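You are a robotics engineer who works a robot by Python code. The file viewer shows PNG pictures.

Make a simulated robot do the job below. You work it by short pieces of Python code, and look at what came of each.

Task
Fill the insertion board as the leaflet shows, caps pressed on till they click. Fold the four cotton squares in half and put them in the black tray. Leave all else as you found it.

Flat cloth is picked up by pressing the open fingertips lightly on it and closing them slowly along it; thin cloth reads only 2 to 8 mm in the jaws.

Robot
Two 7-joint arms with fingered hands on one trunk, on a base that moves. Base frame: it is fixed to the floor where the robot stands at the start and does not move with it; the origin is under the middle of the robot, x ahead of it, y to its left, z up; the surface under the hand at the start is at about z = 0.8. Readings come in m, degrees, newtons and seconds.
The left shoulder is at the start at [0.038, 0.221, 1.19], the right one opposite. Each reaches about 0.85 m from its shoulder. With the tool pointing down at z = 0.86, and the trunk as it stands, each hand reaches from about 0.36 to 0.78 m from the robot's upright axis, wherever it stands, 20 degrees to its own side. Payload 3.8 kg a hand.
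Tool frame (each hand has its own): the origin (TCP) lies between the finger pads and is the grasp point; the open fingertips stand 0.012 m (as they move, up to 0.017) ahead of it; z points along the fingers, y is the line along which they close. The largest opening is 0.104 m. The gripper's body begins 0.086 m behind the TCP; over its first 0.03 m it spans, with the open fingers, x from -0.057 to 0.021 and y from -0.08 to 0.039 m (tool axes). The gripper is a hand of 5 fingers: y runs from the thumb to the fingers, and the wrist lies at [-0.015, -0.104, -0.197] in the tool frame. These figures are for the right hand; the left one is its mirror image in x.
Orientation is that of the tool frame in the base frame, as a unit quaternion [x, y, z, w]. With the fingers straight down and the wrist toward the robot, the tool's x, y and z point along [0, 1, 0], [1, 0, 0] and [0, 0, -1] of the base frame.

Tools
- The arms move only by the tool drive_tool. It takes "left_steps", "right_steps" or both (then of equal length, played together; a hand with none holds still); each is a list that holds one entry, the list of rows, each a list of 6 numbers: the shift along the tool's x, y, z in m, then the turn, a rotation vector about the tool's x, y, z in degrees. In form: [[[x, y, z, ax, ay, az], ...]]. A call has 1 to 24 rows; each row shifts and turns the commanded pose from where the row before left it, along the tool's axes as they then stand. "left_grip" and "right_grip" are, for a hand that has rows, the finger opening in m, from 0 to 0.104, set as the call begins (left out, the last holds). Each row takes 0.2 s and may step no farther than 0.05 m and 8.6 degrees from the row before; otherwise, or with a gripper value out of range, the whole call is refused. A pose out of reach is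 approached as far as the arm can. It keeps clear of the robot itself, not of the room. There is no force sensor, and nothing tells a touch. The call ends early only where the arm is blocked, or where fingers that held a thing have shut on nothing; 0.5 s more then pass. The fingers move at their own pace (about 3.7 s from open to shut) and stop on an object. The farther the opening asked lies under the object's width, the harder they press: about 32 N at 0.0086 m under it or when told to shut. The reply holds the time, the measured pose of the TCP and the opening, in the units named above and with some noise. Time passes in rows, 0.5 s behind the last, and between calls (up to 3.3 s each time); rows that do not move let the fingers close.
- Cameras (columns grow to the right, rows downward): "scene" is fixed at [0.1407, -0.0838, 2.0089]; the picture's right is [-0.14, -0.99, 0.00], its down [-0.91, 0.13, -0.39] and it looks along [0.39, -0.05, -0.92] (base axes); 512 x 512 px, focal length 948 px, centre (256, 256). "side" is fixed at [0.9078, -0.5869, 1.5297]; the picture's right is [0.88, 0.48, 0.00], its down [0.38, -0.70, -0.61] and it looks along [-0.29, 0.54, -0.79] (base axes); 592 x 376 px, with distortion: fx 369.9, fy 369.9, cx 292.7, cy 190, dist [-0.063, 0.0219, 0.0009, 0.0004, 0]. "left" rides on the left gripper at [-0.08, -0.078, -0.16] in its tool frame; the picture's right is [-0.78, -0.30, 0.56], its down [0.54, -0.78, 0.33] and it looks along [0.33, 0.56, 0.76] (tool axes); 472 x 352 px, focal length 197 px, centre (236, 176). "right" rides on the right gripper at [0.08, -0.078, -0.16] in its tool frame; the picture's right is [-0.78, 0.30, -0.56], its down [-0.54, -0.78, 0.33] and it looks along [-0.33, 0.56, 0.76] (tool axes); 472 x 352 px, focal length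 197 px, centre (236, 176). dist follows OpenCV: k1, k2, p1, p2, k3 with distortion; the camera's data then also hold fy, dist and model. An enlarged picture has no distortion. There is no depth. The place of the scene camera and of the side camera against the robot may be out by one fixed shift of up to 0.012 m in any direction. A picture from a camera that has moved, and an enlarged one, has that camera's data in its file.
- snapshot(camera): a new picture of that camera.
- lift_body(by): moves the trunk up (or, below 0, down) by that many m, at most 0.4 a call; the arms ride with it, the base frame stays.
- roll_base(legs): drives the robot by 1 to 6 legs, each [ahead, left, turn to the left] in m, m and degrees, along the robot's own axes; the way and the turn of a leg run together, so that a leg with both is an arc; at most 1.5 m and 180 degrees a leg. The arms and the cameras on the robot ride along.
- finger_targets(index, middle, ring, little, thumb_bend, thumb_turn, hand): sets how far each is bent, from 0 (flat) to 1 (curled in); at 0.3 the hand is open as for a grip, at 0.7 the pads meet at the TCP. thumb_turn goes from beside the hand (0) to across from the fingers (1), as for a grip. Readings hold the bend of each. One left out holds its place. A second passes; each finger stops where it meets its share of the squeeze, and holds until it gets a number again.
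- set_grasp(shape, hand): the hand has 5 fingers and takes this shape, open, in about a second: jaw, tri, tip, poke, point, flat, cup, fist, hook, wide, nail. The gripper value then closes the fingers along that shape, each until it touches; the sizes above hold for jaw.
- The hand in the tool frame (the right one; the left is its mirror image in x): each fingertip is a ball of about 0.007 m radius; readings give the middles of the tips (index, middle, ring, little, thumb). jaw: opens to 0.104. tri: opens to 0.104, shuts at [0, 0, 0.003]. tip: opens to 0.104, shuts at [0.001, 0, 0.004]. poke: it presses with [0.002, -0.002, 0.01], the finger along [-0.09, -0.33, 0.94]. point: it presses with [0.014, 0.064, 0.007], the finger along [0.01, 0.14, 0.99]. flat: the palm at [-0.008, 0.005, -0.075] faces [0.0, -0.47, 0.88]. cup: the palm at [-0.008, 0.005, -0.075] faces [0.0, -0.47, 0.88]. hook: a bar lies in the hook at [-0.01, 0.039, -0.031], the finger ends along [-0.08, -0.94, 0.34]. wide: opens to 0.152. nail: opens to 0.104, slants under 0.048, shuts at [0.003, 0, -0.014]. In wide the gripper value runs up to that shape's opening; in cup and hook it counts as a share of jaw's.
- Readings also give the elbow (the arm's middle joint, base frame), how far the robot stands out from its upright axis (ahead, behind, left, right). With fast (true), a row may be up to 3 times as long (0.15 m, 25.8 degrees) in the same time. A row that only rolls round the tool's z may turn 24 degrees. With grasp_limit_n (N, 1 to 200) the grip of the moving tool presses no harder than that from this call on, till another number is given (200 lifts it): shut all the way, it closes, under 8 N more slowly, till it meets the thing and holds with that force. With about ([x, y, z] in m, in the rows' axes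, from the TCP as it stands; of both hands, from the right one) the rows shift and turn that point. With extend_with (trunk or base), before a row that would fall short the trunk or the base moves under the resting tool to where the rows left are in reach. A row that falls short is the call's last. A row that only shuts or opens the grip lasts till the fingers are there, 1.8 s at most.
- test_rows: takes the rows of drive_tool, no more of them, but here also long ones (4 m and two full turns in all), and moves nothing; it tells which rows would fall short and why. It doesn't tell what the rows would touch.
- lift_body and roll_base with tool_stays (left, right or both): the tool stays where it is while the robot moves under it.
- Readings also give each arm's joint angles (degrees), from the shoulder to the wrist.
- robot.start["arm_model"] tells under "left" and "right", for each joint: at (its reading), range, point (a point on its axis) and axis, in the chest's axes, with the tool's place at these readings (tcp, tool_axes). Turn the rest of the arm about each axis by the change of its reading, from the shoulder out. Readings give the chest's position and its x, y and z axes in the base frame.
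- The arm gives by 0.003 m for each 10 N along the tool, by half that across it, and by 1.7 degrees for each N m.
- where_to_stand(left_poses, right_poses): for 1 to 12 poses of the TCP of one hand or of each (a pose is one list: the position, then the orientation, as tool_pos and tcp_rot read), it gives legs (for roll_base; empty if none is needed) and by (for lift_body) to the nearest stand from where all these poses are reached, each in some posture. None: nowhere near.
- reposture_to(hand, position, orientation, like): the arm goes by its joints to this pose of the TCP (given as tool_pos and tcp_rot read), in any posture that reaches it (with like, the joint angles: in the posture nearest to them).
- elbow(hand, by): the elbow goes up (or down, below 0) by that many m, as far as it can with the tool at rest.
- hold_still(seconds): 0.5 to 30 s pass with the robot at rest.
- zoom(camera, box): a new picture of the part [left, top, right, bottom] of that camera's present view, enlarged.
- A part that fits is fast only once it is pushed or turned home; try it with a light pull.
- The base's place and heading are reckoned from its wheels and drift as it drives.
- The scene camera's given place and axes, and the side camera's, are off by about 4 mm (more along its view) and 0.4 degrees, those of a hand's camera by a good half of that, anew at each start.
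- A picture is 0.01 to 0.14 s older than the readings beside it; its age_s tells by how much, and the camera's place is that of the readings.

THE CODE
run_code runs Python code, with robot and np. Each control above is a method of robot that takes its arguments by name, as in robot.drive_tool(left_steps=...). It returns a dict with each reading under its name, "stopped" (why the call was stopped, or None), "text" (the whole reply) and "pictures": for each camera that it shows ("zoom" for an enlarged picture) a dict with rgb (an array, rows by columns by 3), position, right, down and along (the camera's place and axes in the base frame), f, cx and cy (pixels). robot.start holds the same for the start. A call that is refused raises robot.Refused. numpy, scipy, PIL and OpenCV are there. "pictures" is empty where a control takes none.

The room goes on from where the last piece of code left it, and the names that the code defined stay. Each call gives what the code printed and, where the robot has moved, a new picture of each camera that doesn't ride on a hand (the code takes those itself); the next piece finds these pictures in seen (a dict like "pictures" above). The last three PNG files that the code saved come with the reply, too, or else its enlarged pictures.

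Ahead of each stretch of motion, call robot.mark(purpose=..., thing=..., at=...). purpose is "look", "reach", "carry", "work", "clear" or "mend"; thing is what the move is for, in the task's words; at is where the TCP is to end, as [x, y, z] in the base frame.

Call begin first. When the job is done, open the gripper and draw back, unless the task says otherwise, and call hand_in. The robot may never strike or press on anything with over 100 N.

Request:
begin()

```text
The code runs in /workdir/runs/start0.
time: 0.0
left_tool_pos: [0.4491, 0.1245, 0.9992]
left_tcp_rot: [0.706, 0.708, 0.002, -0.002]
left_opening: 0.1038
left_shape: jaw
left_bend: [0.3, 0.3, 0.3, 0.3, 0.3, 0.97]
left_fingertips: [[-0.0064, 0.0572, 0.0027], [0.0113, 0.0588, 0.0043], [0.0271, 0.06, -0.0001], [0.0424, 0.0574, -0.0193], [0.0004, -0.0588, 0.0019]]
left_joint angles: [61.4, 48.2, -53.6, 130.0, 42.8, -97.0, 63.6]
left_elbow: [0.224, 0.4231, 1.0852]
right_tool_pos: [0.4608, -0.2321, 1.0316]
right_tcp_rot: [0.708, 0.707, -0.005, -0.001]
right_opening: 0.1038
right_shape: jaw
right_bend: [0.3, 0.3, 0.3, 0.3, 0.3, 0.97]
right_fingertips: [[0.006, 0.0574, 0.0029], [-0.011, 0.0581, 0.0036], [-0.0279, 0.059, 0.0], [-0.0427, 0.0571, -0.0187], [0.0008, -0.0584, 0.002]]
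right_joint angles: [40.7, 53.2, -20.3, 128.7, 48.3, -98.2, 41.8]
right_elbow: [0.166, -0.4488, 1.0561]
trunk travel left (down, up): [-0.265, 0.191]
robot x, y, heading: [0.0007, 0.0026, 0.1]
stands out: [0.54, 0.32, 0.49, 0.53]
chest position: [-0.0018, 0.0001, 1.1934]
chest axes: [[0.9952, 0.0, -0.0975], [0.0, 1.0, 0.0], [0.0975, 0.0, 0.9952]]
at 0 s; pictures: scene, side
```

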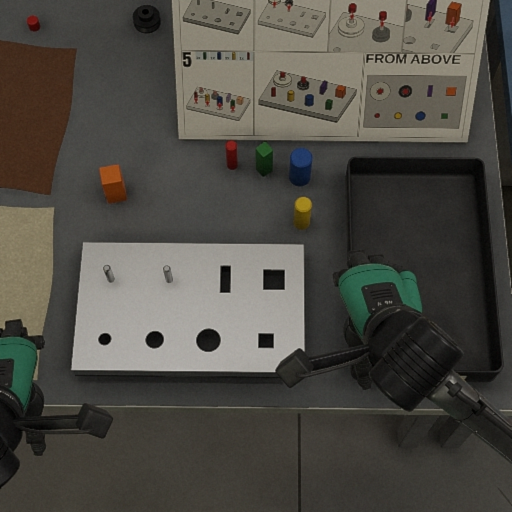

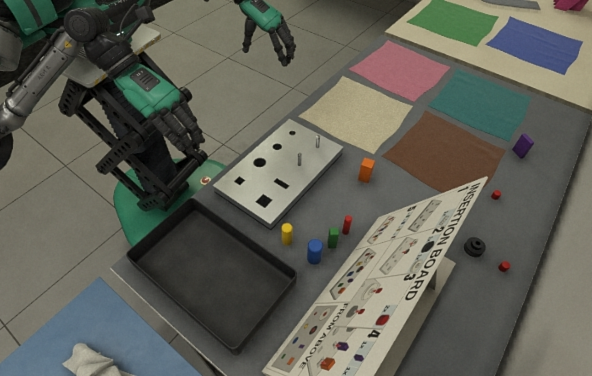

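```python
from PIL import Image
import json
print(robot.start.keys())
print({k:(v if k!='pictures' else None) for k,v in robot.start.items()})
for c,p in robot.start['pictures'].items():
    print(c,{k:v for k,v in p.items() if k!='rgb'})
r=robot.zoom(camera='scene',box=[170,0,490,160])
Image.fromarray(r['pictures']['zoom']['rgb']).save('a.png')
print(r['text'], r['pictures']['zoom']['rgb'].shape)
r=robot.zoom(camera='side',box=[250,170,500,376])
Image.fromarray(r['pictures']['zoom']['rgb']).save('b.png')
print(r['text'], r['pictures']['zoom']['rgb'].shape)
```

```text
dict_keys(['stopped', 'text', 'time', 'left_tool_pos', 'left_tcp_rot', 'left_opening', 'left_shape', 'left_bend', 'left_fingertips', 'left_joint angles', 'left_elbow', 'right_tool_pos', 'right_tcp_rot', 'right_opening', 'right_shape', 'right_bend', 'right_fingertips', 'right_joint angles', 'right_elbow', 'trunk travel left (down, up)', 'robot x, y, heading', 'stands out', 'chest position', 'chest axes', 'pictures', 'arm_model'])
{'stopped': None, 'text': 'time: 0.0\nleft_tool_pos: [0.4491, 0.1245, 0.9992]\nleft_tcp_rot: [0.706, 0.708, 0.002, -0.002]\nleft_opening: 0.1038\nleft_shape: jaw\nleft_bend: [0.3, 0.3, 0.3, 0.3, 0.3, 0.97]\nleft_fingertips: [[-0.0064, 0.0572, 0.0027], [0.0113, 0.0588, 0.0043], [0.0271, 0.06, -0.0001], [0.0424, 0.0574, -0.0193], [0.0004, -0.0588, 0.0019]]\nleft_joint angles: [61.4, 48.2, -53.6, 130.0, 42.8, -97.0, 63.6]\nleft_elbow: [0.224, 0.4231, 1.0852]\nright_tool_pos: [0.4608, -0.2321, 1.0316]\nright_tcp_rot: [0.708, 0.707, -0.005, -0.001]\nright_opening: 0.1038\nright_shape: jaw\nright_bend: [0.3, 0.3, 0.3, 0.3, 0.3, 0.97]\nright_fingertips: [[0.006, 0.0574, 0.0029], [-0.011, 0.0581, 0.0036], [-0.0279, 0.059, 0.0], [-0.0427, 0.0571, -0.0187], [0.0008, -0.0584, 0.002]]\nright_joint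 angles: [40.7, 53.2, -20.3, 128.7, 48.3, -98.2, 41.8]\nright_elbow: [0.166, -0.4488, 1.0561]\ntrunk travel left (down, up): [-0.265, 0.191]\nrobot x, y, heading: [0.0007, 0.0026, 0.1]\nstands out: [0.54, 0.32, 0.49, 0.53]\nchest position: [-0.0018, 0.0001, 1.1934]\nchest axes: [[0.9952, 0.0, -0.0975], [0.0, 1.0, 0.0], [0.0975, 0.0, 0.9952]]', 'time': 0.0, 'left_tool_pos': [0.4491, 0.1245, 0.9992], 'left_tcp_rot': [0.706, 0.708, 0.002, -0.002], 'left_opening': 0.1038, 'left_shape': 'jaw', 'left_bend': [0.3, 0.3, 0.3, 0.3, 0.3, 0.97], 'left_fingertips': [[-0.0064, 0.0572, 0.0027], [0.0113, 0.0588, 0.0043], [0.0271, 0.06, -0.0001], [0.0424, 0.0574, -0.0193], [0.0004, -0.0588, 0.0019]], 'left_joint angles': [61.4, 48.2, -53.6, 130.0, 42.8, -97.0, 63.6], 'left_elbow': [0.224, 0.4231, 1.0852], 'right_tool_pos': [0.4608, -0.2321, 1.0316], 'right_tcp_rot': [0.708, 0.707, -0.005, -0.001], 'right_opening': 0.1038, 'right_shape': 'jaw', 'right_bend': [0.3, 0.3, 0.3, 0.3, 0.3, 0.97], 'right_fingertips': [[0.006, 0.0574, 0.0029], [-0.011, 0.0581, 0.0036], [-0.0279, 0.059, 0.0], [-0.0427, 0.0571, -0.0187], [0.0008, -0.0584, 0.002]], 'right_joint angles': [40.7, 53.2, -20.3, 128.7, 48.3, -98.2, 41.8], 'right_elbow': [0.166, -0.4488, 1.0561], 'trunk travel left (down, up)': [-0.265, 0.191], 'robot x, y, heading': [0.0007, 0.0026, 0.1], 'stands out': [0.54, 0.32, 0.49, 0.53], 'chest position': [-0.0018, 0.0001, 1.1934], 'chest axes': [[0.9952, 0.0, -0.0975], [0.0, 1.0, 0.0], [0.0975, 0.0, 0.9952]], 'pictures': None, 'arm_model': {'left': {'at': [61.38, 48.21, -53.63, 130.0, 42.82, -97.04, 63.57], 'range': [[-66.0, 170.0], [-23.0, 147.0], [-147.0, 147.0], [2.0, 144.0], [-164.0, 164.0], [-115.0, 115.0], [-172.0, 172.0]], 'point': [[0.0397, 0.1521, 0.0002], [0.0397, 0.2211, 0.0002], [0.091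, 0.2864, -0.0277], [0.2346, 0.423, -0.086], [0.289, 0.3362, -0.0486], [0.3437, 0.1377, 0.037], [0.3809, 0.1381, -0.0034]], 'axis': [[0.0, -1.0, 0.0], [0.4787, 0.0, 0.878], [-0.585, -0.7456, 0.319], [0.0027, -0.3951, -0.9186], [-0.2452, 0.8903, -0.3837], [-0.657, -0.4436, -0.6095], [-0.6775, -0.0072, 0.7355]], 'slides': [False, False, False, False, False, False, False], 'tcp': [0.4671, 0.1243, -0.1491], 'tool_axes': [[-0.0037, 1.0, 0.0064], [0.9951, 0.003, 0.0984], [0.0984, 0.0068, -0.9951]]}, 'right': {'at': [40.66, 53.18, -20.31, 128.68, 48.29, -98.18, 41.85], 'range': [[-66.0, 170.0], [-23.0, 147.0], [-147.0, 147.0], [2.0, 144.0], [-164.0, 164.0], [-115.0, 115.0], [-172.0, 172.0]], 'point': [[0.0397, -0.1521, 0.0002], [0.0397, -0.2211, 0.0002], [0.0739, -0.2912, -0.0396], [0.1802, -0.4487, -0.1207], [0.2532, -0.3938, -0.0611], [0.3541, -0.246, 0.0719], [0.391, -0.2462, 0.0311]], 'axis': [[0.0, -1.0, 0.0], [-0.7585, 0.0, -0.6517], [0.3906, -0.8005, -0.4546], [-0.2259, -0.5621, 0.7956], [0.4525, 0.6627, 0.5967], [0.4936, -0.7434, 0.4513], [0.6707, -0.0049, -0.7417]], 'slides': [False, False, False, False, False, False, False], 'tcp': [0.4758, -0.2321, -0.1153], 'tool_axes': [[0.0016, 1.0, -0.0052], [0.996, -0.0011, 0.0893], [0.0893, -0.0053, -0.996]]}}}
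scene {'position': array([ 0.1407, -0.0838,  2.0089]), 'right': array([-0.1366, -0.9906,  0.    ]), 'down': array([-0.9102,  0.1255, -0.3947]), 'along': array([ 0.391 , -0.0539, -0.9188]), 'f': 948.1, 'cx': 256.0, 'cy': 256.0, 'age_s': 0.024}
right {'position': array([ 0.3844, -0.1498,  1.1921]), 'right': array([ 0.299 , -0.773 ,  0.5595]), 'down': array([-0.7798, -0.5359, -0.3237]), 'along': array([ 0.5501, -0.3394, -0.763 ]), 'f': 196.7, 'cx': 236.0, 'cy': 176.0, 'age_s': 0.019}
left {'position': array([0.3711, 0.0429, 1.1586]), 'right': array([-0.2925, -0.7737, -0.562 ]), 'down': array([-0.7777,  0.5344, -0.3311]), 'along': array([ 0.5564,  0.3403, -0.758 ]), 'f': 196.7, 'cx': 236.0, 'cy': 176.0, 'age_s': 0.042}
side {'position': array([ 0.9078, -0.5869,  1.5297]), 'right': array([0.8788, 0.4772, 0.    ]), 'down': array([ 0.3783, -0.6967, -0.6095]), 'along': array([-0.2908,  0.5357, -0.7928]), 'f': 369.9, 'cx': 292.7, 'cy': 190.0, 'fy': 369.9, 'dist': array([-0.063 ,  0.0219,  0.0009,  0.0004,  0.    ]), 'model': 'radial', 'age_s': 0.045}
1.60 times; it has an f, cx and cy of its own (512, 512, 3)
1.79 times; it has an f, cx and cy of its own (380, 592, 3)
at 0 s; pictures: a.png, b.png
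```

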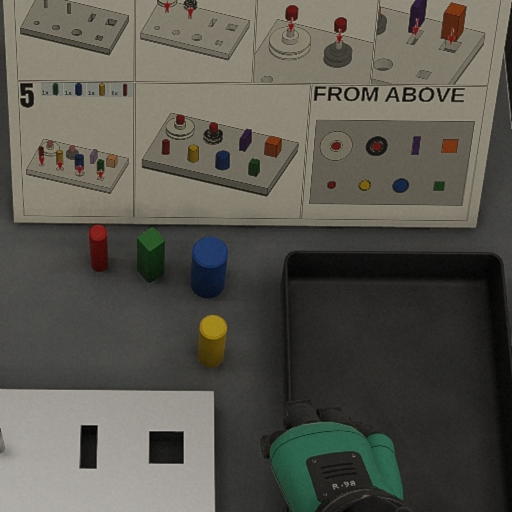

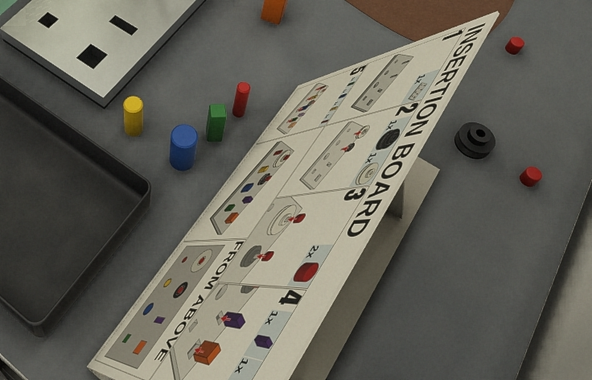

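```python
def Z(cam,box,name=None):
    r=robot.zoom(camera=cam,box=box); p=r['pictures']['zoom']
    if name: Image.fromarray(p['rgb']).save(name)
    return p
def S(cam,name=None):
    r=robot.snapshot(camera=cam); p=r['pictures'][cam]
    if name: Image.fromarray(p['rgb']).save(name)
    return p
def tile(ps,name,cols=2):
    ims=[p['rgb'] if isinstance(p,dict) else p for p in ps]
    h=max(i.shape[0] for i in ims); w=max(i.shape[1] for i in ims)
    rows=(len(ims)+cols-1)//cols
    o=np.zeros((h*rows,w*cols,3),np.uint8)
    for k,i in enumerate(ims):
        o[(k//cols)*h:(k//cols)*h+i.shape[0],(k%cols)*w:(k%cols)*w+i.shape[1]]=i
    Image.fromarray(o).save(name)
tile([Z('scene',[175,0,335,160]),Z('scene',[325,0,485,160]),Z('scene',[355,50,475,140]),Z('scene',[175,45,265,135])],'a.png')
tile([Z('side',[390,170,490,270]),Z('side',[340,240,440,340]),Z('side',[300,290,400,376]),Z('side',[440,120,560,290])],'b.png')
tile([S('left'),S('right')],'c.png')
```

```text
at 0 s; pictures: a.png, b.png, c.png
```

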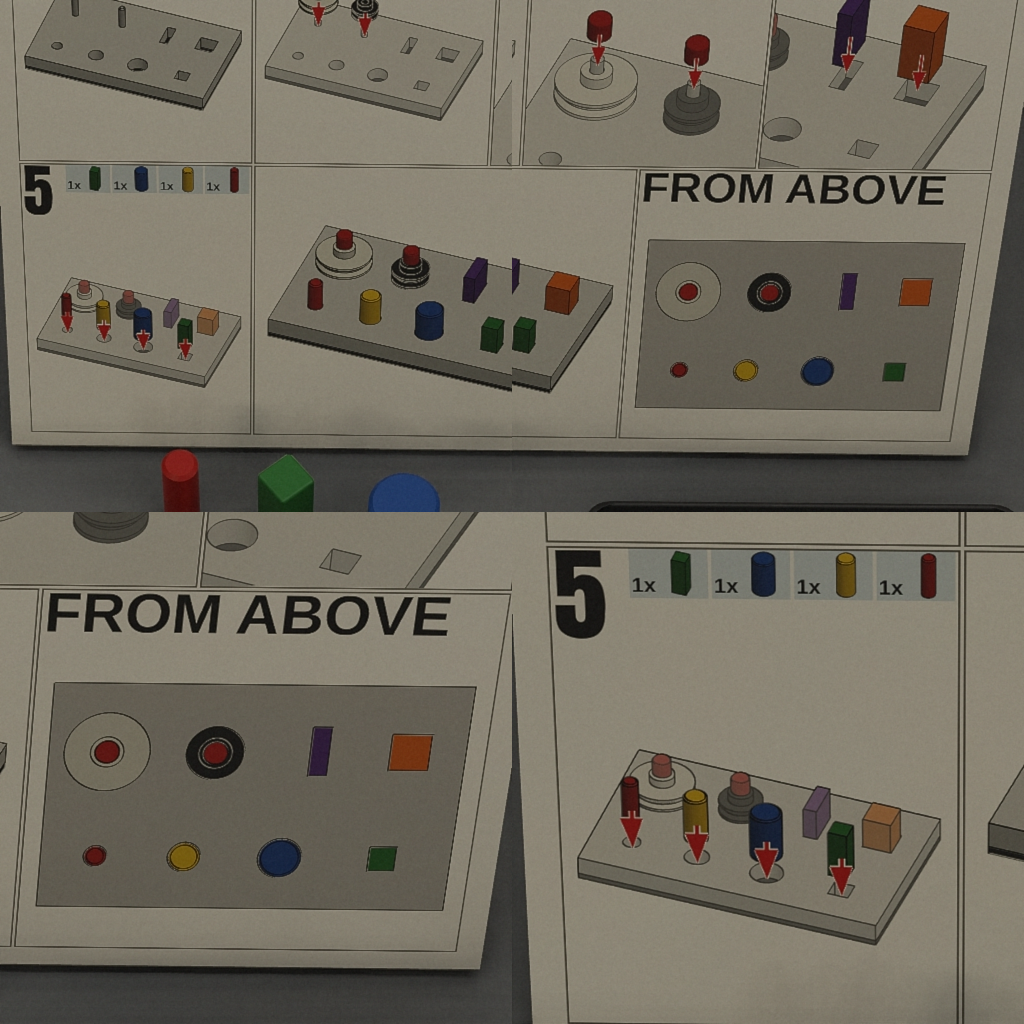

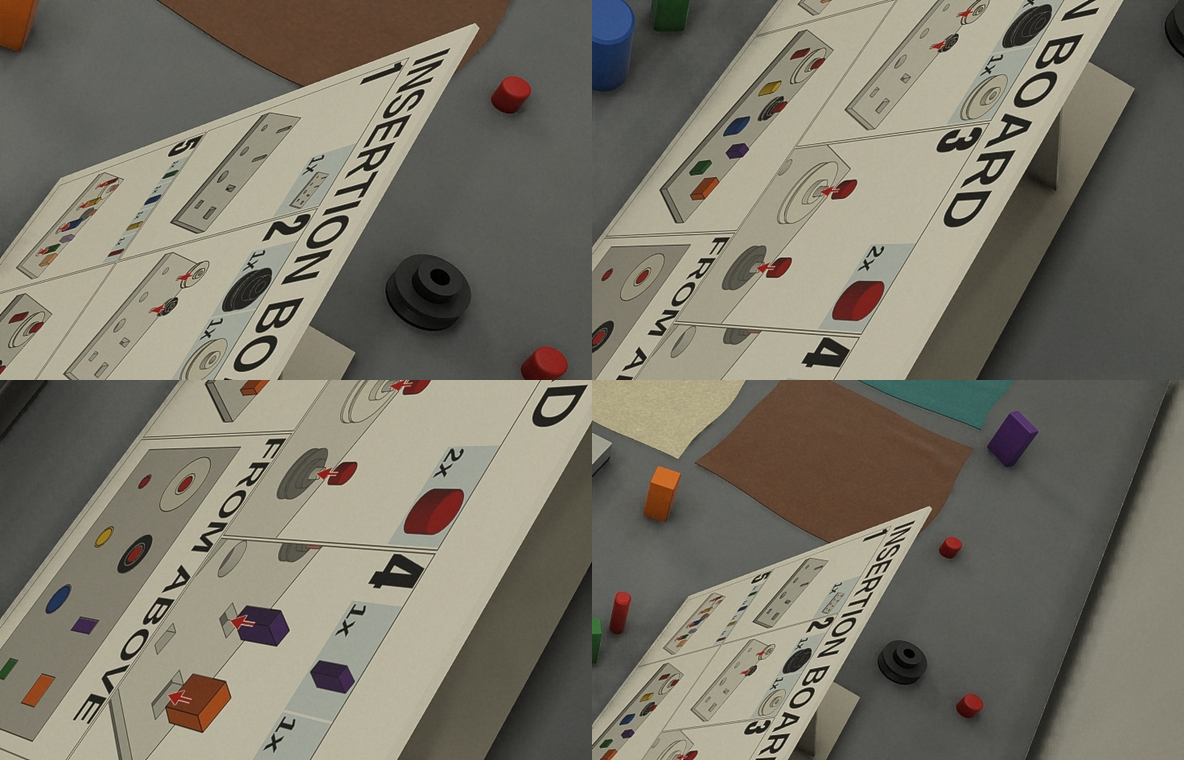

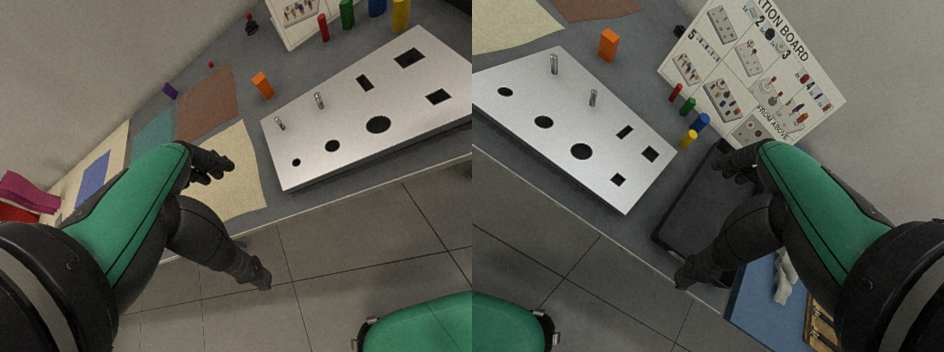

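```python
tile([Z('side',[296,0,592,188]),Z('side',[0,188,296,376]),Z('side',[0,0,296,188]),Z('side',[296,188,592,376])],'a.png')
tile([Z('right',[170,0,400,170]),Z('left',[130,0,330,150]),Z('right',[200,200,420,352]),Z('left',[0,80,200,250])],'b.png')
```

```text
at 0 s; pictures: a.png, b.png
```

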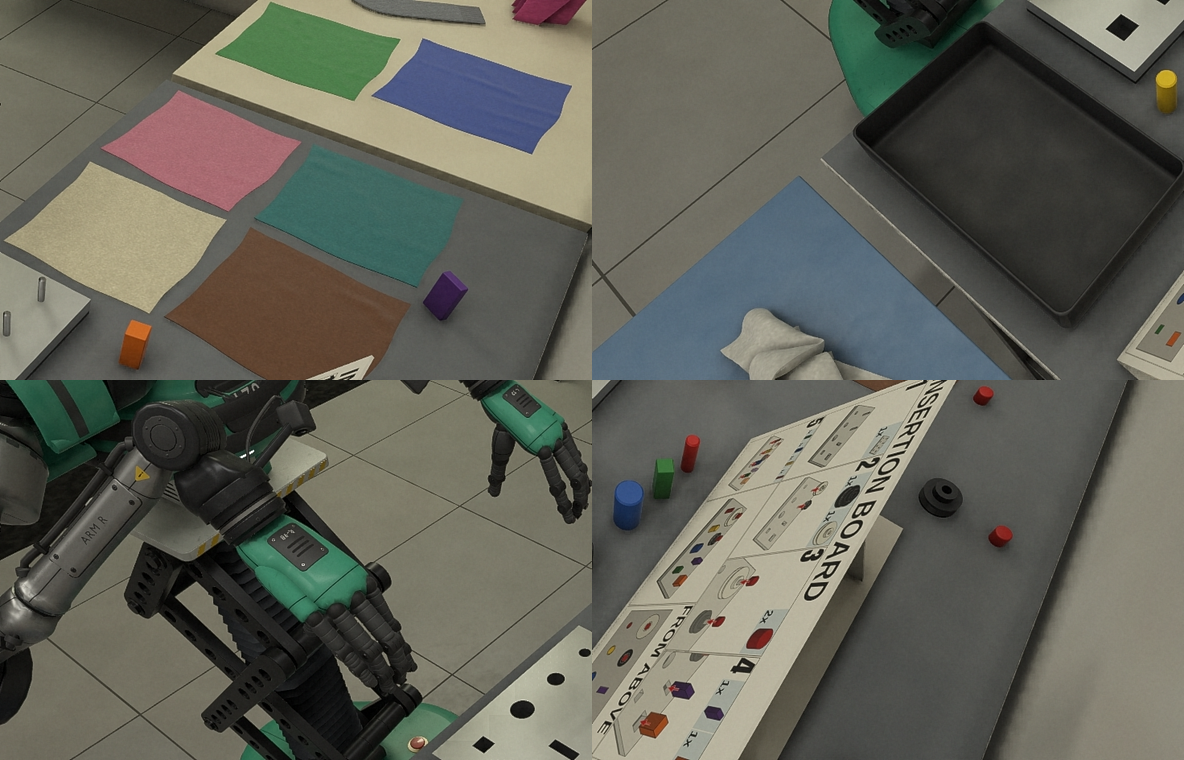

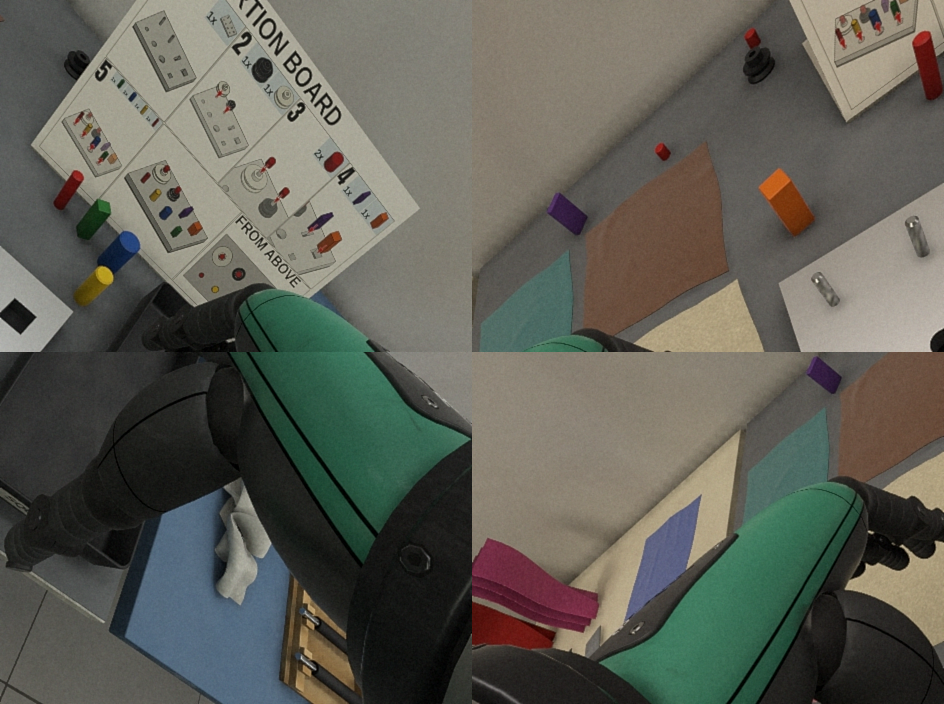

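```python
import cv2
from scipy.spatial.transform import Rotation as Rot
from scipy.optimize import least_squares
np.set_printoptions(precision=4,suppress=True,linewidth=150)
def Rc(p): return np.array([p['right'],p['down'],p['along']],float)
def proj(p,X):
    X=np.atleast_2d(np.array(X,float)); c=(X-p['position'])@Rc(p).T
    x=c[:,0]/c[:,2]; y=c[:,1]/c[:,2]
    if 'dist' in p and p['dist'] is not None:
        k1,k2,p1,p2,k3=p['dist']; r2=x*x+y*y; d=1+k1*r2+k2*r2*r2+k3*r2**3
        x,y=x*d+2*p1*x*y+p2*(r2+2*x*x), y*d+p1*(r2+2*y*y)+2*p2*x*y
    return np.stack([p['f']*x+p['cx'],p.get('fy',p['f'])*y+p['cy']],1)
def ray(p,uv):
    if 'dist' in p and p['dist'] is not None:
        K=np.array([[p['f'],0,p['cx']],[0,p.get('fy',p['f']),p['cy']],[0,0,1]])
        x,y=cv2.undistortPoints(np.array([[uv]],float),K,np.array(p['dist']))[0,0]
    else: x=(uv[0]-p['cx'])/p['f']; y=(uv[1]-p['cy'])/p['f']
    d=np.array([x,y,1])@Rc(p); return d/np.linalg.norm(d)
def onz(p,uv,z):
    d=ray(p,uv); return p['position']+d*(z-p['position'][2])/d[2]
def tri(obs):
    A=np.zeros((3,3));b=np.zeros(3)
    for p,uv in obs:
        d=ray(p,uv);M=np.eye(3)-np.outer(d,d);A+=M;b+=M@p['position']
    X=np.linalg.solve(A,b)
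    return X,[float(np.linalg.norm(np.cross(X-p['position'],ray(p,uv)))) for p,uv in obs]
P0=robot.start['pictures']; sc=P0['scene']; sd=P0['side']
print(tri([(sc,(146,16)),(sd,(476,243))]))
print(tri([(sc,(33,21)),(sd,(497,193))]))
print(tri([(sc,(303,245)),(sd,(271,224))]))
print(tri([(sc,(83,243)),(sd,(342,149))]))
print(tri([(sc,(53,208)),(sd,(373,155))]))
def topview(p,z,x0,x1,y0,y1,s):
    xs=np.arange(x1,x0,-s); ys=np.arange(y1,y0,-s)
    XX,YY=np.meshgrid(xs,ys,indexing='ij')
    Pt=np.stack([XX.ravel(),YY.ravel(),np.full(XX.size,z)],1)
    uv=proj(p,Pt); front=((Pt-p['position'])@p['along'])>0.02
    uv[~front]=-10
    return cv2.remap(p['rgb'],uv[:,0].reshape(XX.shape).astype(np.float32),uv[:,1].reshape(XX.shape).astype(np.float32),cv2.INTER_LINEAR)
def grid(im,x1,y1,s,step=0.1):
    im=im.copy()
    for x in np.arange(np.ceil((x1-im.shape[0]*s)/step)*step,x1,step):
        v=int(round((x1-x)/s)); cv2.line(im,(0,v),(12,v),(255,255,0),1); cv2.putText(im,'%.2f'%x,(14,v+4),0,0.35,(255,255,0))
    for y in np.arange(np.ceil((y1-im.shape[1]*s)/step)*step,y1,step):
        u=int(round((y1-y)/s)); cv2.line(im,(u,0),(u,12),(255,255,0),1); cv2.putText(im,'%.2f'%y,(u-12,24),0,0.35,(255,255,0))
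    return im
tile([grid(topview(p,0.8,0.35,1.25,-0.6,1.0,0.0016),1.25,1.0,0.0016) for p in (sc,sd)],'a.png',1)
```

```text
(array([ 1.0739, -0.04  ,  0.8127]), [0.002058642684943925, 0.0020586426849439074])
(array([1.0926, 0.1339, 0.8073]), [0.0020887714043095543, 0.002088771404309686])
(array([ 0.6522, -0.2188,  0.8249]), [0.0003267681197108791, 0.0003267681197111512])
(array([0.6975, 0.0781, 0.819 ]), [0.0015969855040971759, 0.0015969855040973186])
(array([0.772 , 0.1217, 0.792 ]), [7.738246478021682e-05, 7.73824647802363e-05])
at 0 s; pictures: a.png
```

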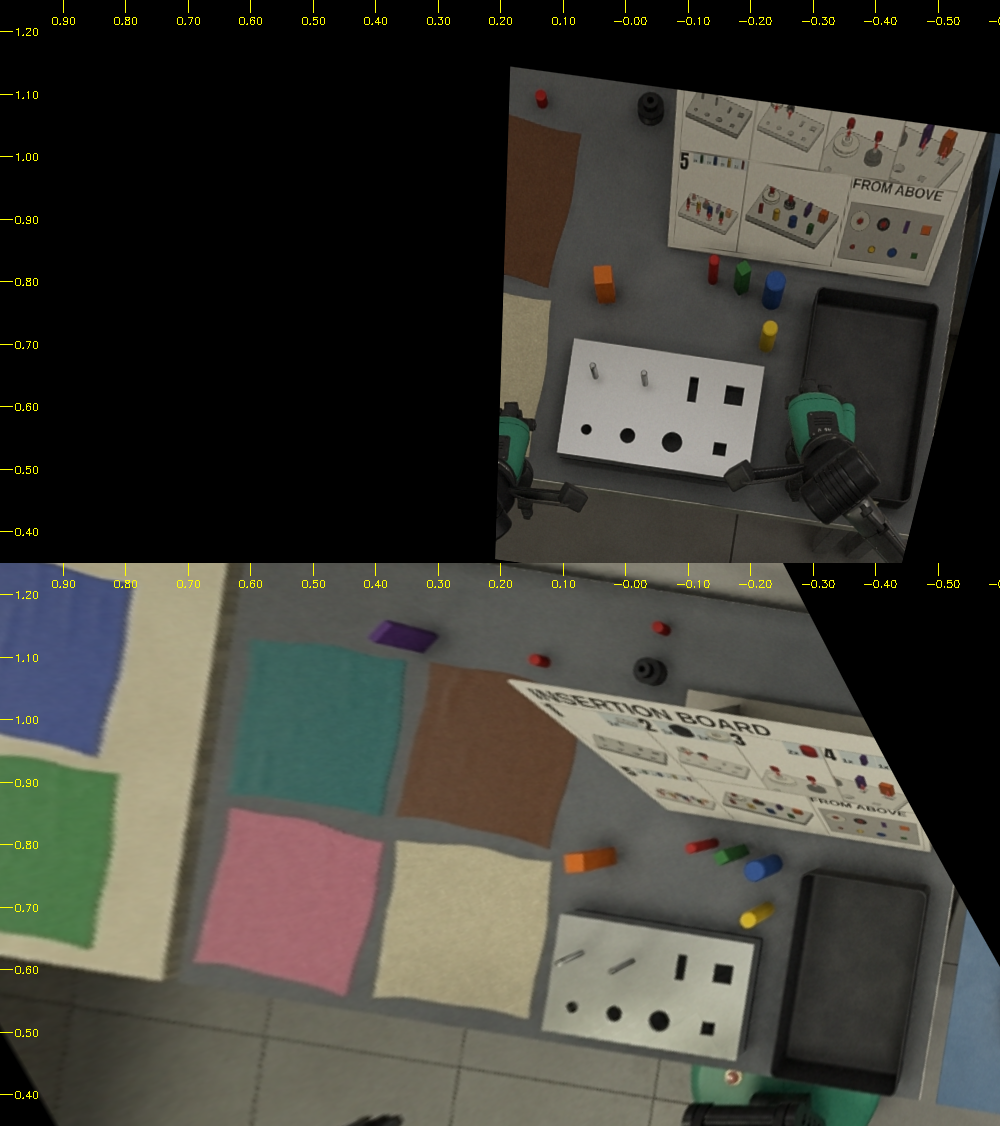

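```python
zb={}
zb['sc_board']=Z('scene',[65,185,315,435])
zb['sd_board']=Z('side',[205,110,355,230])
tile([zb['sc_board'],zb['sd_board']],'a.png')
tile([Z('scene',[220,135,320,235]),Z('scene',[70,140,156,226]),Z('scene',[104,0,190,86]),Z('scene',[0,0,86,86])],'b.png')
tile([Z('side',[270,208,369,271]),Z('side',[320,140,419,203]),Z('side',[440,220,539,283]),Z('side',[460,130,559,203])],'c.png')
```

```text
at 0 s; pictures: a.png, b.png, c.png
```

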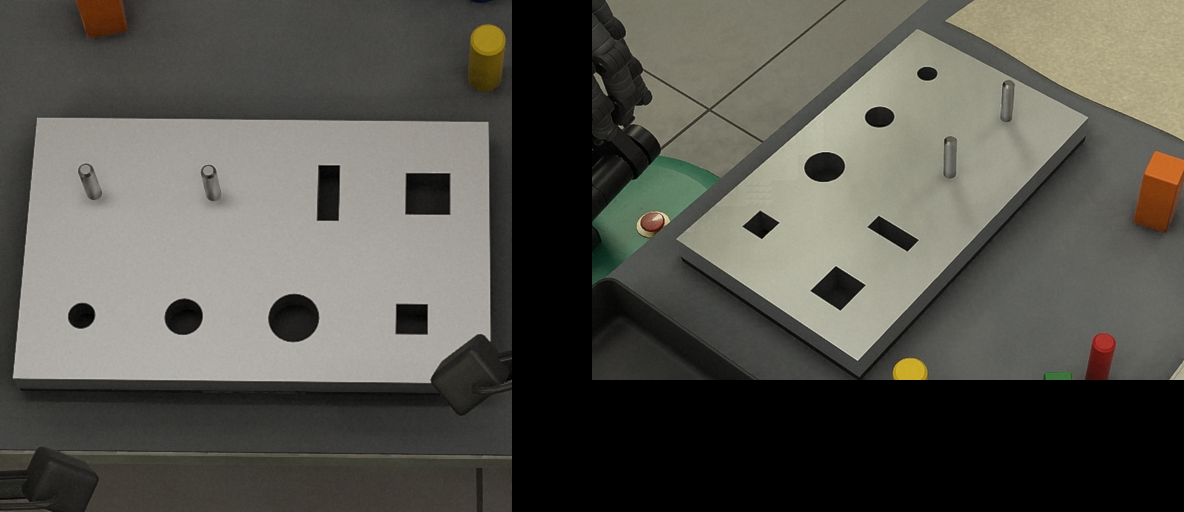

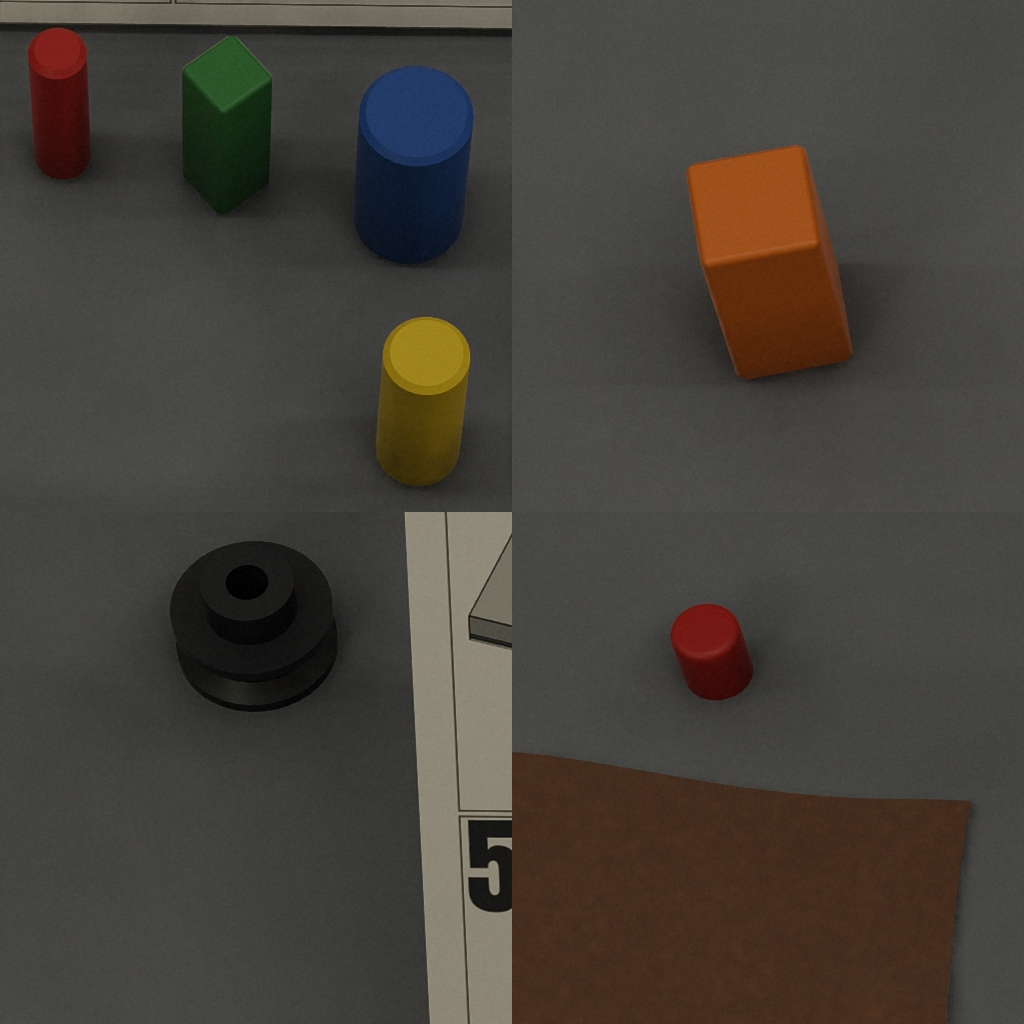

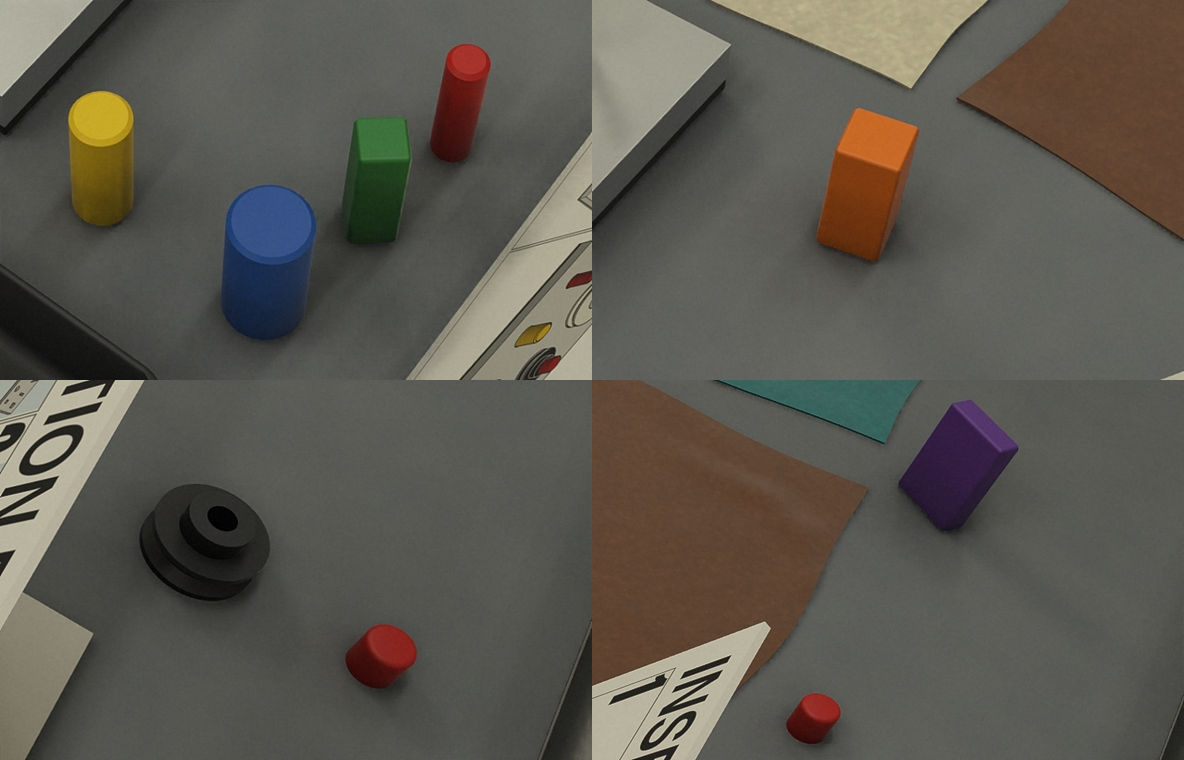

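```python
def Rdown(yaw=0,pitch=0,roll=0):
    # yaw about base z (0: fingers ahead of thumb); pitch>0: tool z leans toward tool y (away); roll about tool y
    R0=np.array([[0,1,0],[1,0,0],[0,0,-1]],float).T
    return Rot.from_euler('z',yaw,degrees=True).as_matrix()@R0@Rot.from_euler('x',-pitch,degrees=True).as_matrix()@Rot.from_euler('y',roll,degrees=True).as_matrix()
def pose(p,R): return [float(v) for v in p]+[float(v) for v in Rot.from_matrix(R).as_quat()]
def wts(l=None,r=None):
    kw={}
    if l: kw['left_poses']=l
    if r: kw['right_poses']=r
    try: return robot.where_to_stand(**kw)['text']
    except robot.Refused as e: return 'REF '+str(e)
print(Rdown(0,20))
for nm,p in dict(bw=[1.074,-0.04,0.81],capB=[1.145,-0.06,0.805],capA=[1.09,0.134,0.805],pur=[1.12,0.32,0.84],ww=[1.1,-0.4,0.81]).items():
    for pit in (0,20):
        print(nm,pit,'L',wts(l=[pose(p,Rdown(0,pit))]),'| R',wts(r=[pose(p,Rdown(0,pit))]))
```

```text
[[ 0.      0.9397  0.342 ]
 [ 1.      0.      0.    ]
 [ 0.      0.342  -0.9397]]
bw 0 L legs: [[0.3, -0.15, 0.0], [0.0, 0.0, -30.0]]
by: -0.1 | R legs: [[0.3, 0.075, 0.0], [0.0, 0.0, 30.0]]
by: -0.1
bw 20 L legs: [[0.3, -0.15, 0.0], [0.0, 0.0, -15.0]]
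by: -0.1 | R legs: [[0.3, 0.15, 0.0]]
by: -0.2
capB 0 L legs: [[0.3, -0.075, 0.0], [0.0, 0.0, -60.0]]
by: -0.1 | R legs: [[0.3, 0.0, 0.0], [0.0, 0.0, 60.0]]
by: -0.1
capB 20 L legs: [[0.3, 0.0, 0.0], [0.0, 0.0, -60.0]]
by: -0.1 | R legs: [[0.3, 0.0, 0.0], [0.0, 0.0, 60.0]]
by: -0.1
capA 0 L legs: [[0.375, 0.225, 0.0], [0.0, 0.0, -30.0]]
by: -0.1 | R legs: [[0.375, 0.3, 0.0], [0.0, 0.0, 15.0]]
by: -0.1
capA 20 L legs: [[0.3, 0.075, 0.0], [0.0, 0.0, -15.0]]
by: -0.2 | R legs: [[0.375, 0.3, 0.0]]
by: -0.1
pur 0 L legs: [[0.375, 0.225, 0.0], [0.0, 0.0, -30.0]]
by: -0.1 | R legs: [[0.375, 0.375, 0.0], [0.0, 0.0, 30.0]]
by: -0.1
pur 20 L legs: [[0.3, 0.075, 0.0], [0.0, 0.0, -15.0]]
by: -0.2 | R legs: [[0.375, 0.3, 0.0], [0.0, 0.0, 15.0]]
by: -0.1
ww 0 L legs: [[0.225, -0.3, 0.0], [0.0, 0.0, -60.0]]
by: -0.1 | R legs: [[0.3, -0.15, 0.0], [0.0, 0.0, 30.0]]
by: -0.1
ww 20 L legs: [[0.225, -0.3, 0.0], [0.0, 0.0, -60.0]]
by: -0.1 | R legs: [[0.3, -0.15, 0.0], [0.0, 0.0, 30.0]]
by: -0.1
at 0 s; pictures: scene, side
```

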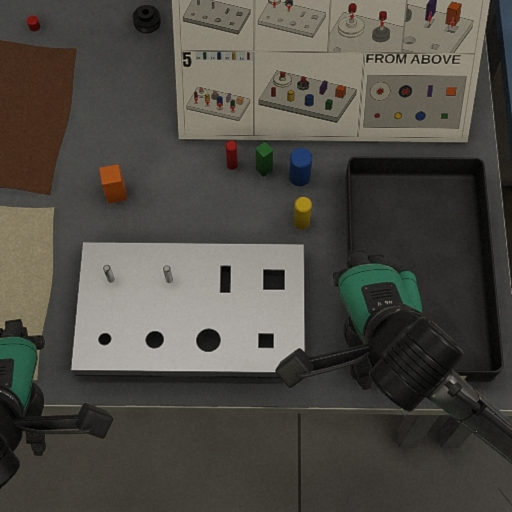

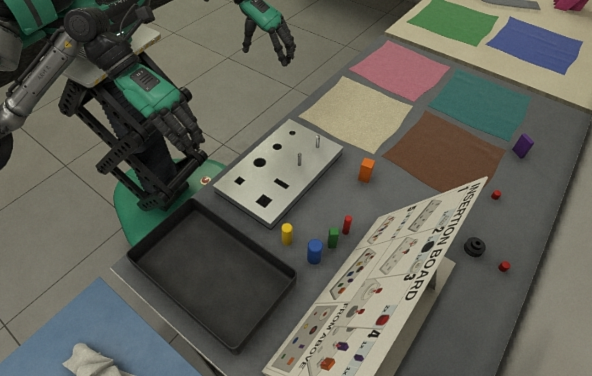

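```python
tile([Z('side',[20,0,260,260]),Z('side',[60,0,220,100]),Z('scene',[256,256,512,512]),Z('scene',[0,256,256,512])],'a.png')
import time
t=time.time()
for x in (1.15,1.2,1.25,1.3):
  for y in (-0.45,-0.05,0.3):
    print(x,y,'R',wts(r=[pose([x,y,0.81],Rdown(0,0))]).replace('\n',' '))
print(time.time()-t)
```

```text
1.15 -0.45 R legs: None by: None
1.15 -0.05 R legs: [[0.3, 0.0, 0.0], [0.0, 0.0, 60.0]] by: -0.1
1.15 0.3 R legs: [[0.375, 0.375, 0.0], [0.0, 0.0, 30.0]] by: -0.1
1.2 -0.45 R legs: None by: None
1.2 -0.05 R legs: [[0.3, 0.0, 0.0], [0.0, 0.0, 60.0]] by: -0.1
1.2 0.3 R legs: [[0.375, 0.375, 0.0], [0.0, 0.0, 60.0]] by: -0.1
1.25 -0.45 R legs: None by: None
1.25 -0.05 R legs: None by: None
1.25 0.3 R legs: [[0.375, 0.375, 0.0], [0.0, 0.0, 60.0]] by: -0.1
1.3 -0.45 R legs: None by: None
1.3 -0.05 R legs: None by: None
1.3 0.3 R legs: None by: None
1.8606469631195068
at 0 s; pictures: scene, side, a.png
```

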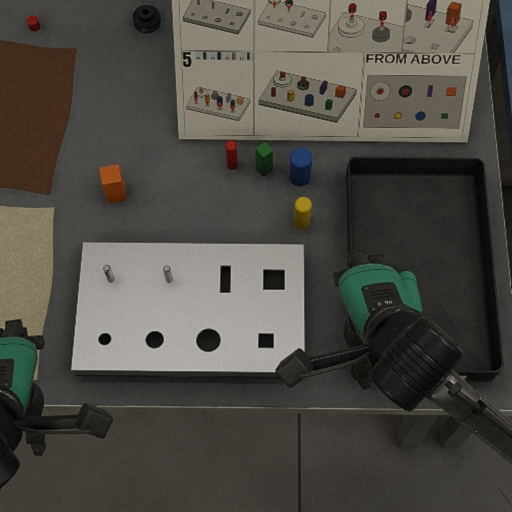

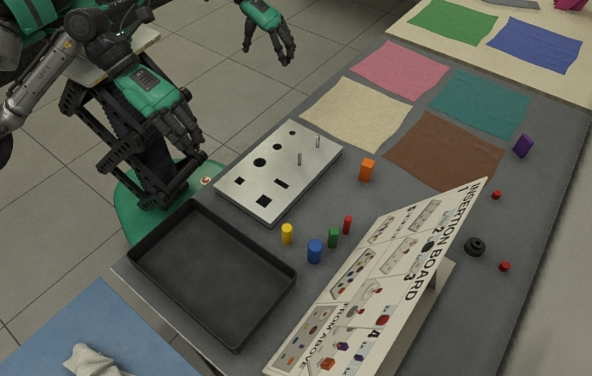

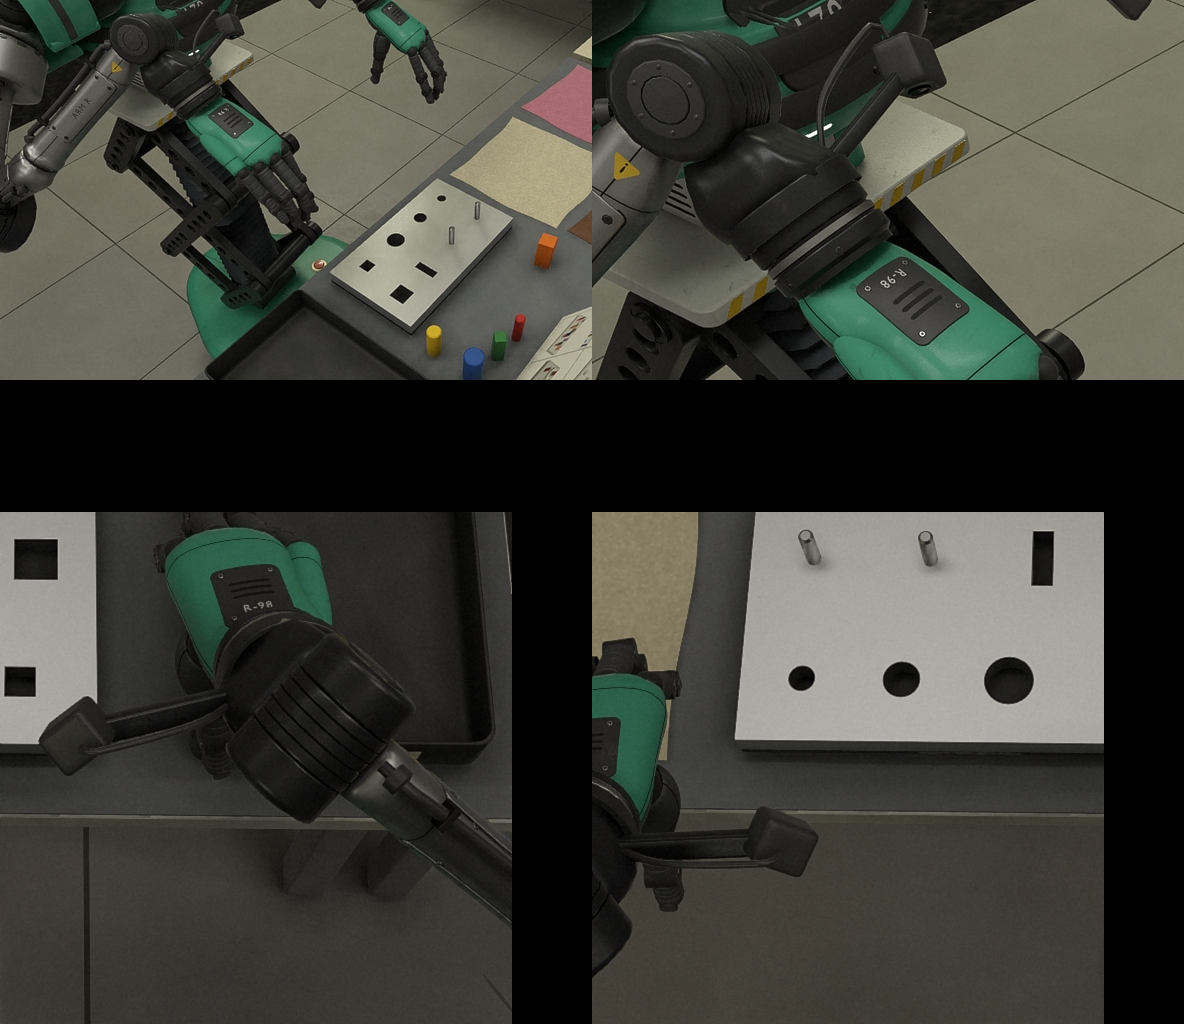

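```python
pz=Z('side',[60,0,220,100])
print({k:v for k,v in pz.items() if k!='rgb'})
def res(v):
    a,b,h=v
    return np.r_[proj(pz,[a,b,h])[0]-[378,132],proj(pz,[a,-b,h])[0]-[115,322]]
print(least_squares(res,[0.1,0.15,0.9]).x, least_squares(res,[0.1,0.15,0.9]).fun)
pz=Z('side',[20,0,260,260])
def res(v):
    a,b,h=v
    return np.r_[proj(pz,[a,b,h])[0]-[315,228],proj(pz,[a,-b,h])[0]-[232,300]]
print(least_squares(res,[0.1,0.15,0.5]).x, least_squares(res,[0.1,0.15,0.5]).fun)

SZ={'scene':(512,512),'side':(592,376),'left':(472,352),'right':(472,352)}
def ZA(cam,X,mag=6,base=None,name=None):
    "zoom about a 3D point"
    b=base or (P0[cam] if cam in('scene','side') else S(cam))
    u,v=proj(b,X)[0]; W,H=SZ[cam]; w=W/mag/2; h=H/mag/2
    u=min(max(u,w),W-w); v=min(max(v,h),H-h)
    p=Z(cam,[float(u-w),float(v-h),float(u+w),float(v+h)],name); p['cam']=cam
    return p
zb=0.822
holes0={k:onz(sc,uv,zb) for k,uv in dict(red=(105,339),yellow=(154,339.5),blue=(208,340),green=(266,340.5),purple=(225,279),orange=(273.5,279.5)).items()}
print(holes0)
HZ={}
for cam in ('scene','side','left','right'):
    for k,X in holes0.items():
        HZ[cam,k]=ZA(cam,X,5,P0[cam])
tile([cv2.resize(HZ[c,k]['rgb'],(236,200)) for c in ('scene','side','left','right') for k in holes0],'a.png',6)
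print({k:v for k,v in HZ['left','red'].items() if k!='rgb'})
```

```text
{'position': array([ 0.9078, -0.5869,  1.5297]), 'right': array([0.8788, 0.4772, 0.    ]), 'down': array([ 0.3783, -0.6967, -0.6095]), 'along': array([-0.2908,  0.5357, -0.7928]), 'f': 1303.1, 'cx': 849.8, 'cy': 696.6, 'age_s': 0.045}
[0.0587 0.1444 0.9461] [ 1.8419  2.6515 -1.5832 -2.2792]
[0.0612 0.1616 0.411 ] [-3.9376 -3.7618  3.4931  3.3373]
{'red': array([0.5554, 0.0592, 0.822 ]), 'yellow': array([ 0.5459, -0.0045,  0.822 ]), 'blue': array([ 0.5355, -0.0746,  0.822 ]), 'green': array([ 0.5244, -0.1499,  0.822 ]), 'purple': array([ 0.6181, -0.1074,  0.822 ]), 'orange': array([ 0.6084, -0.1721,  0.822 ])}
{'position': array([0.3711, 0.0429, 1.1586]), 'right': array([-0.2925, -0.7737, -0.562 ]), 'down': array([-0.7777,  0.5344, -0.3311]), 'along': array([ 0.5564,  0.3403, -0.758 ]), 'f': 983.5, 'cx': -96.0, 'cy': 238.5, 'age_s': 0.042, 'cam': 'left'}
at 0 s; pictures: a.png
```

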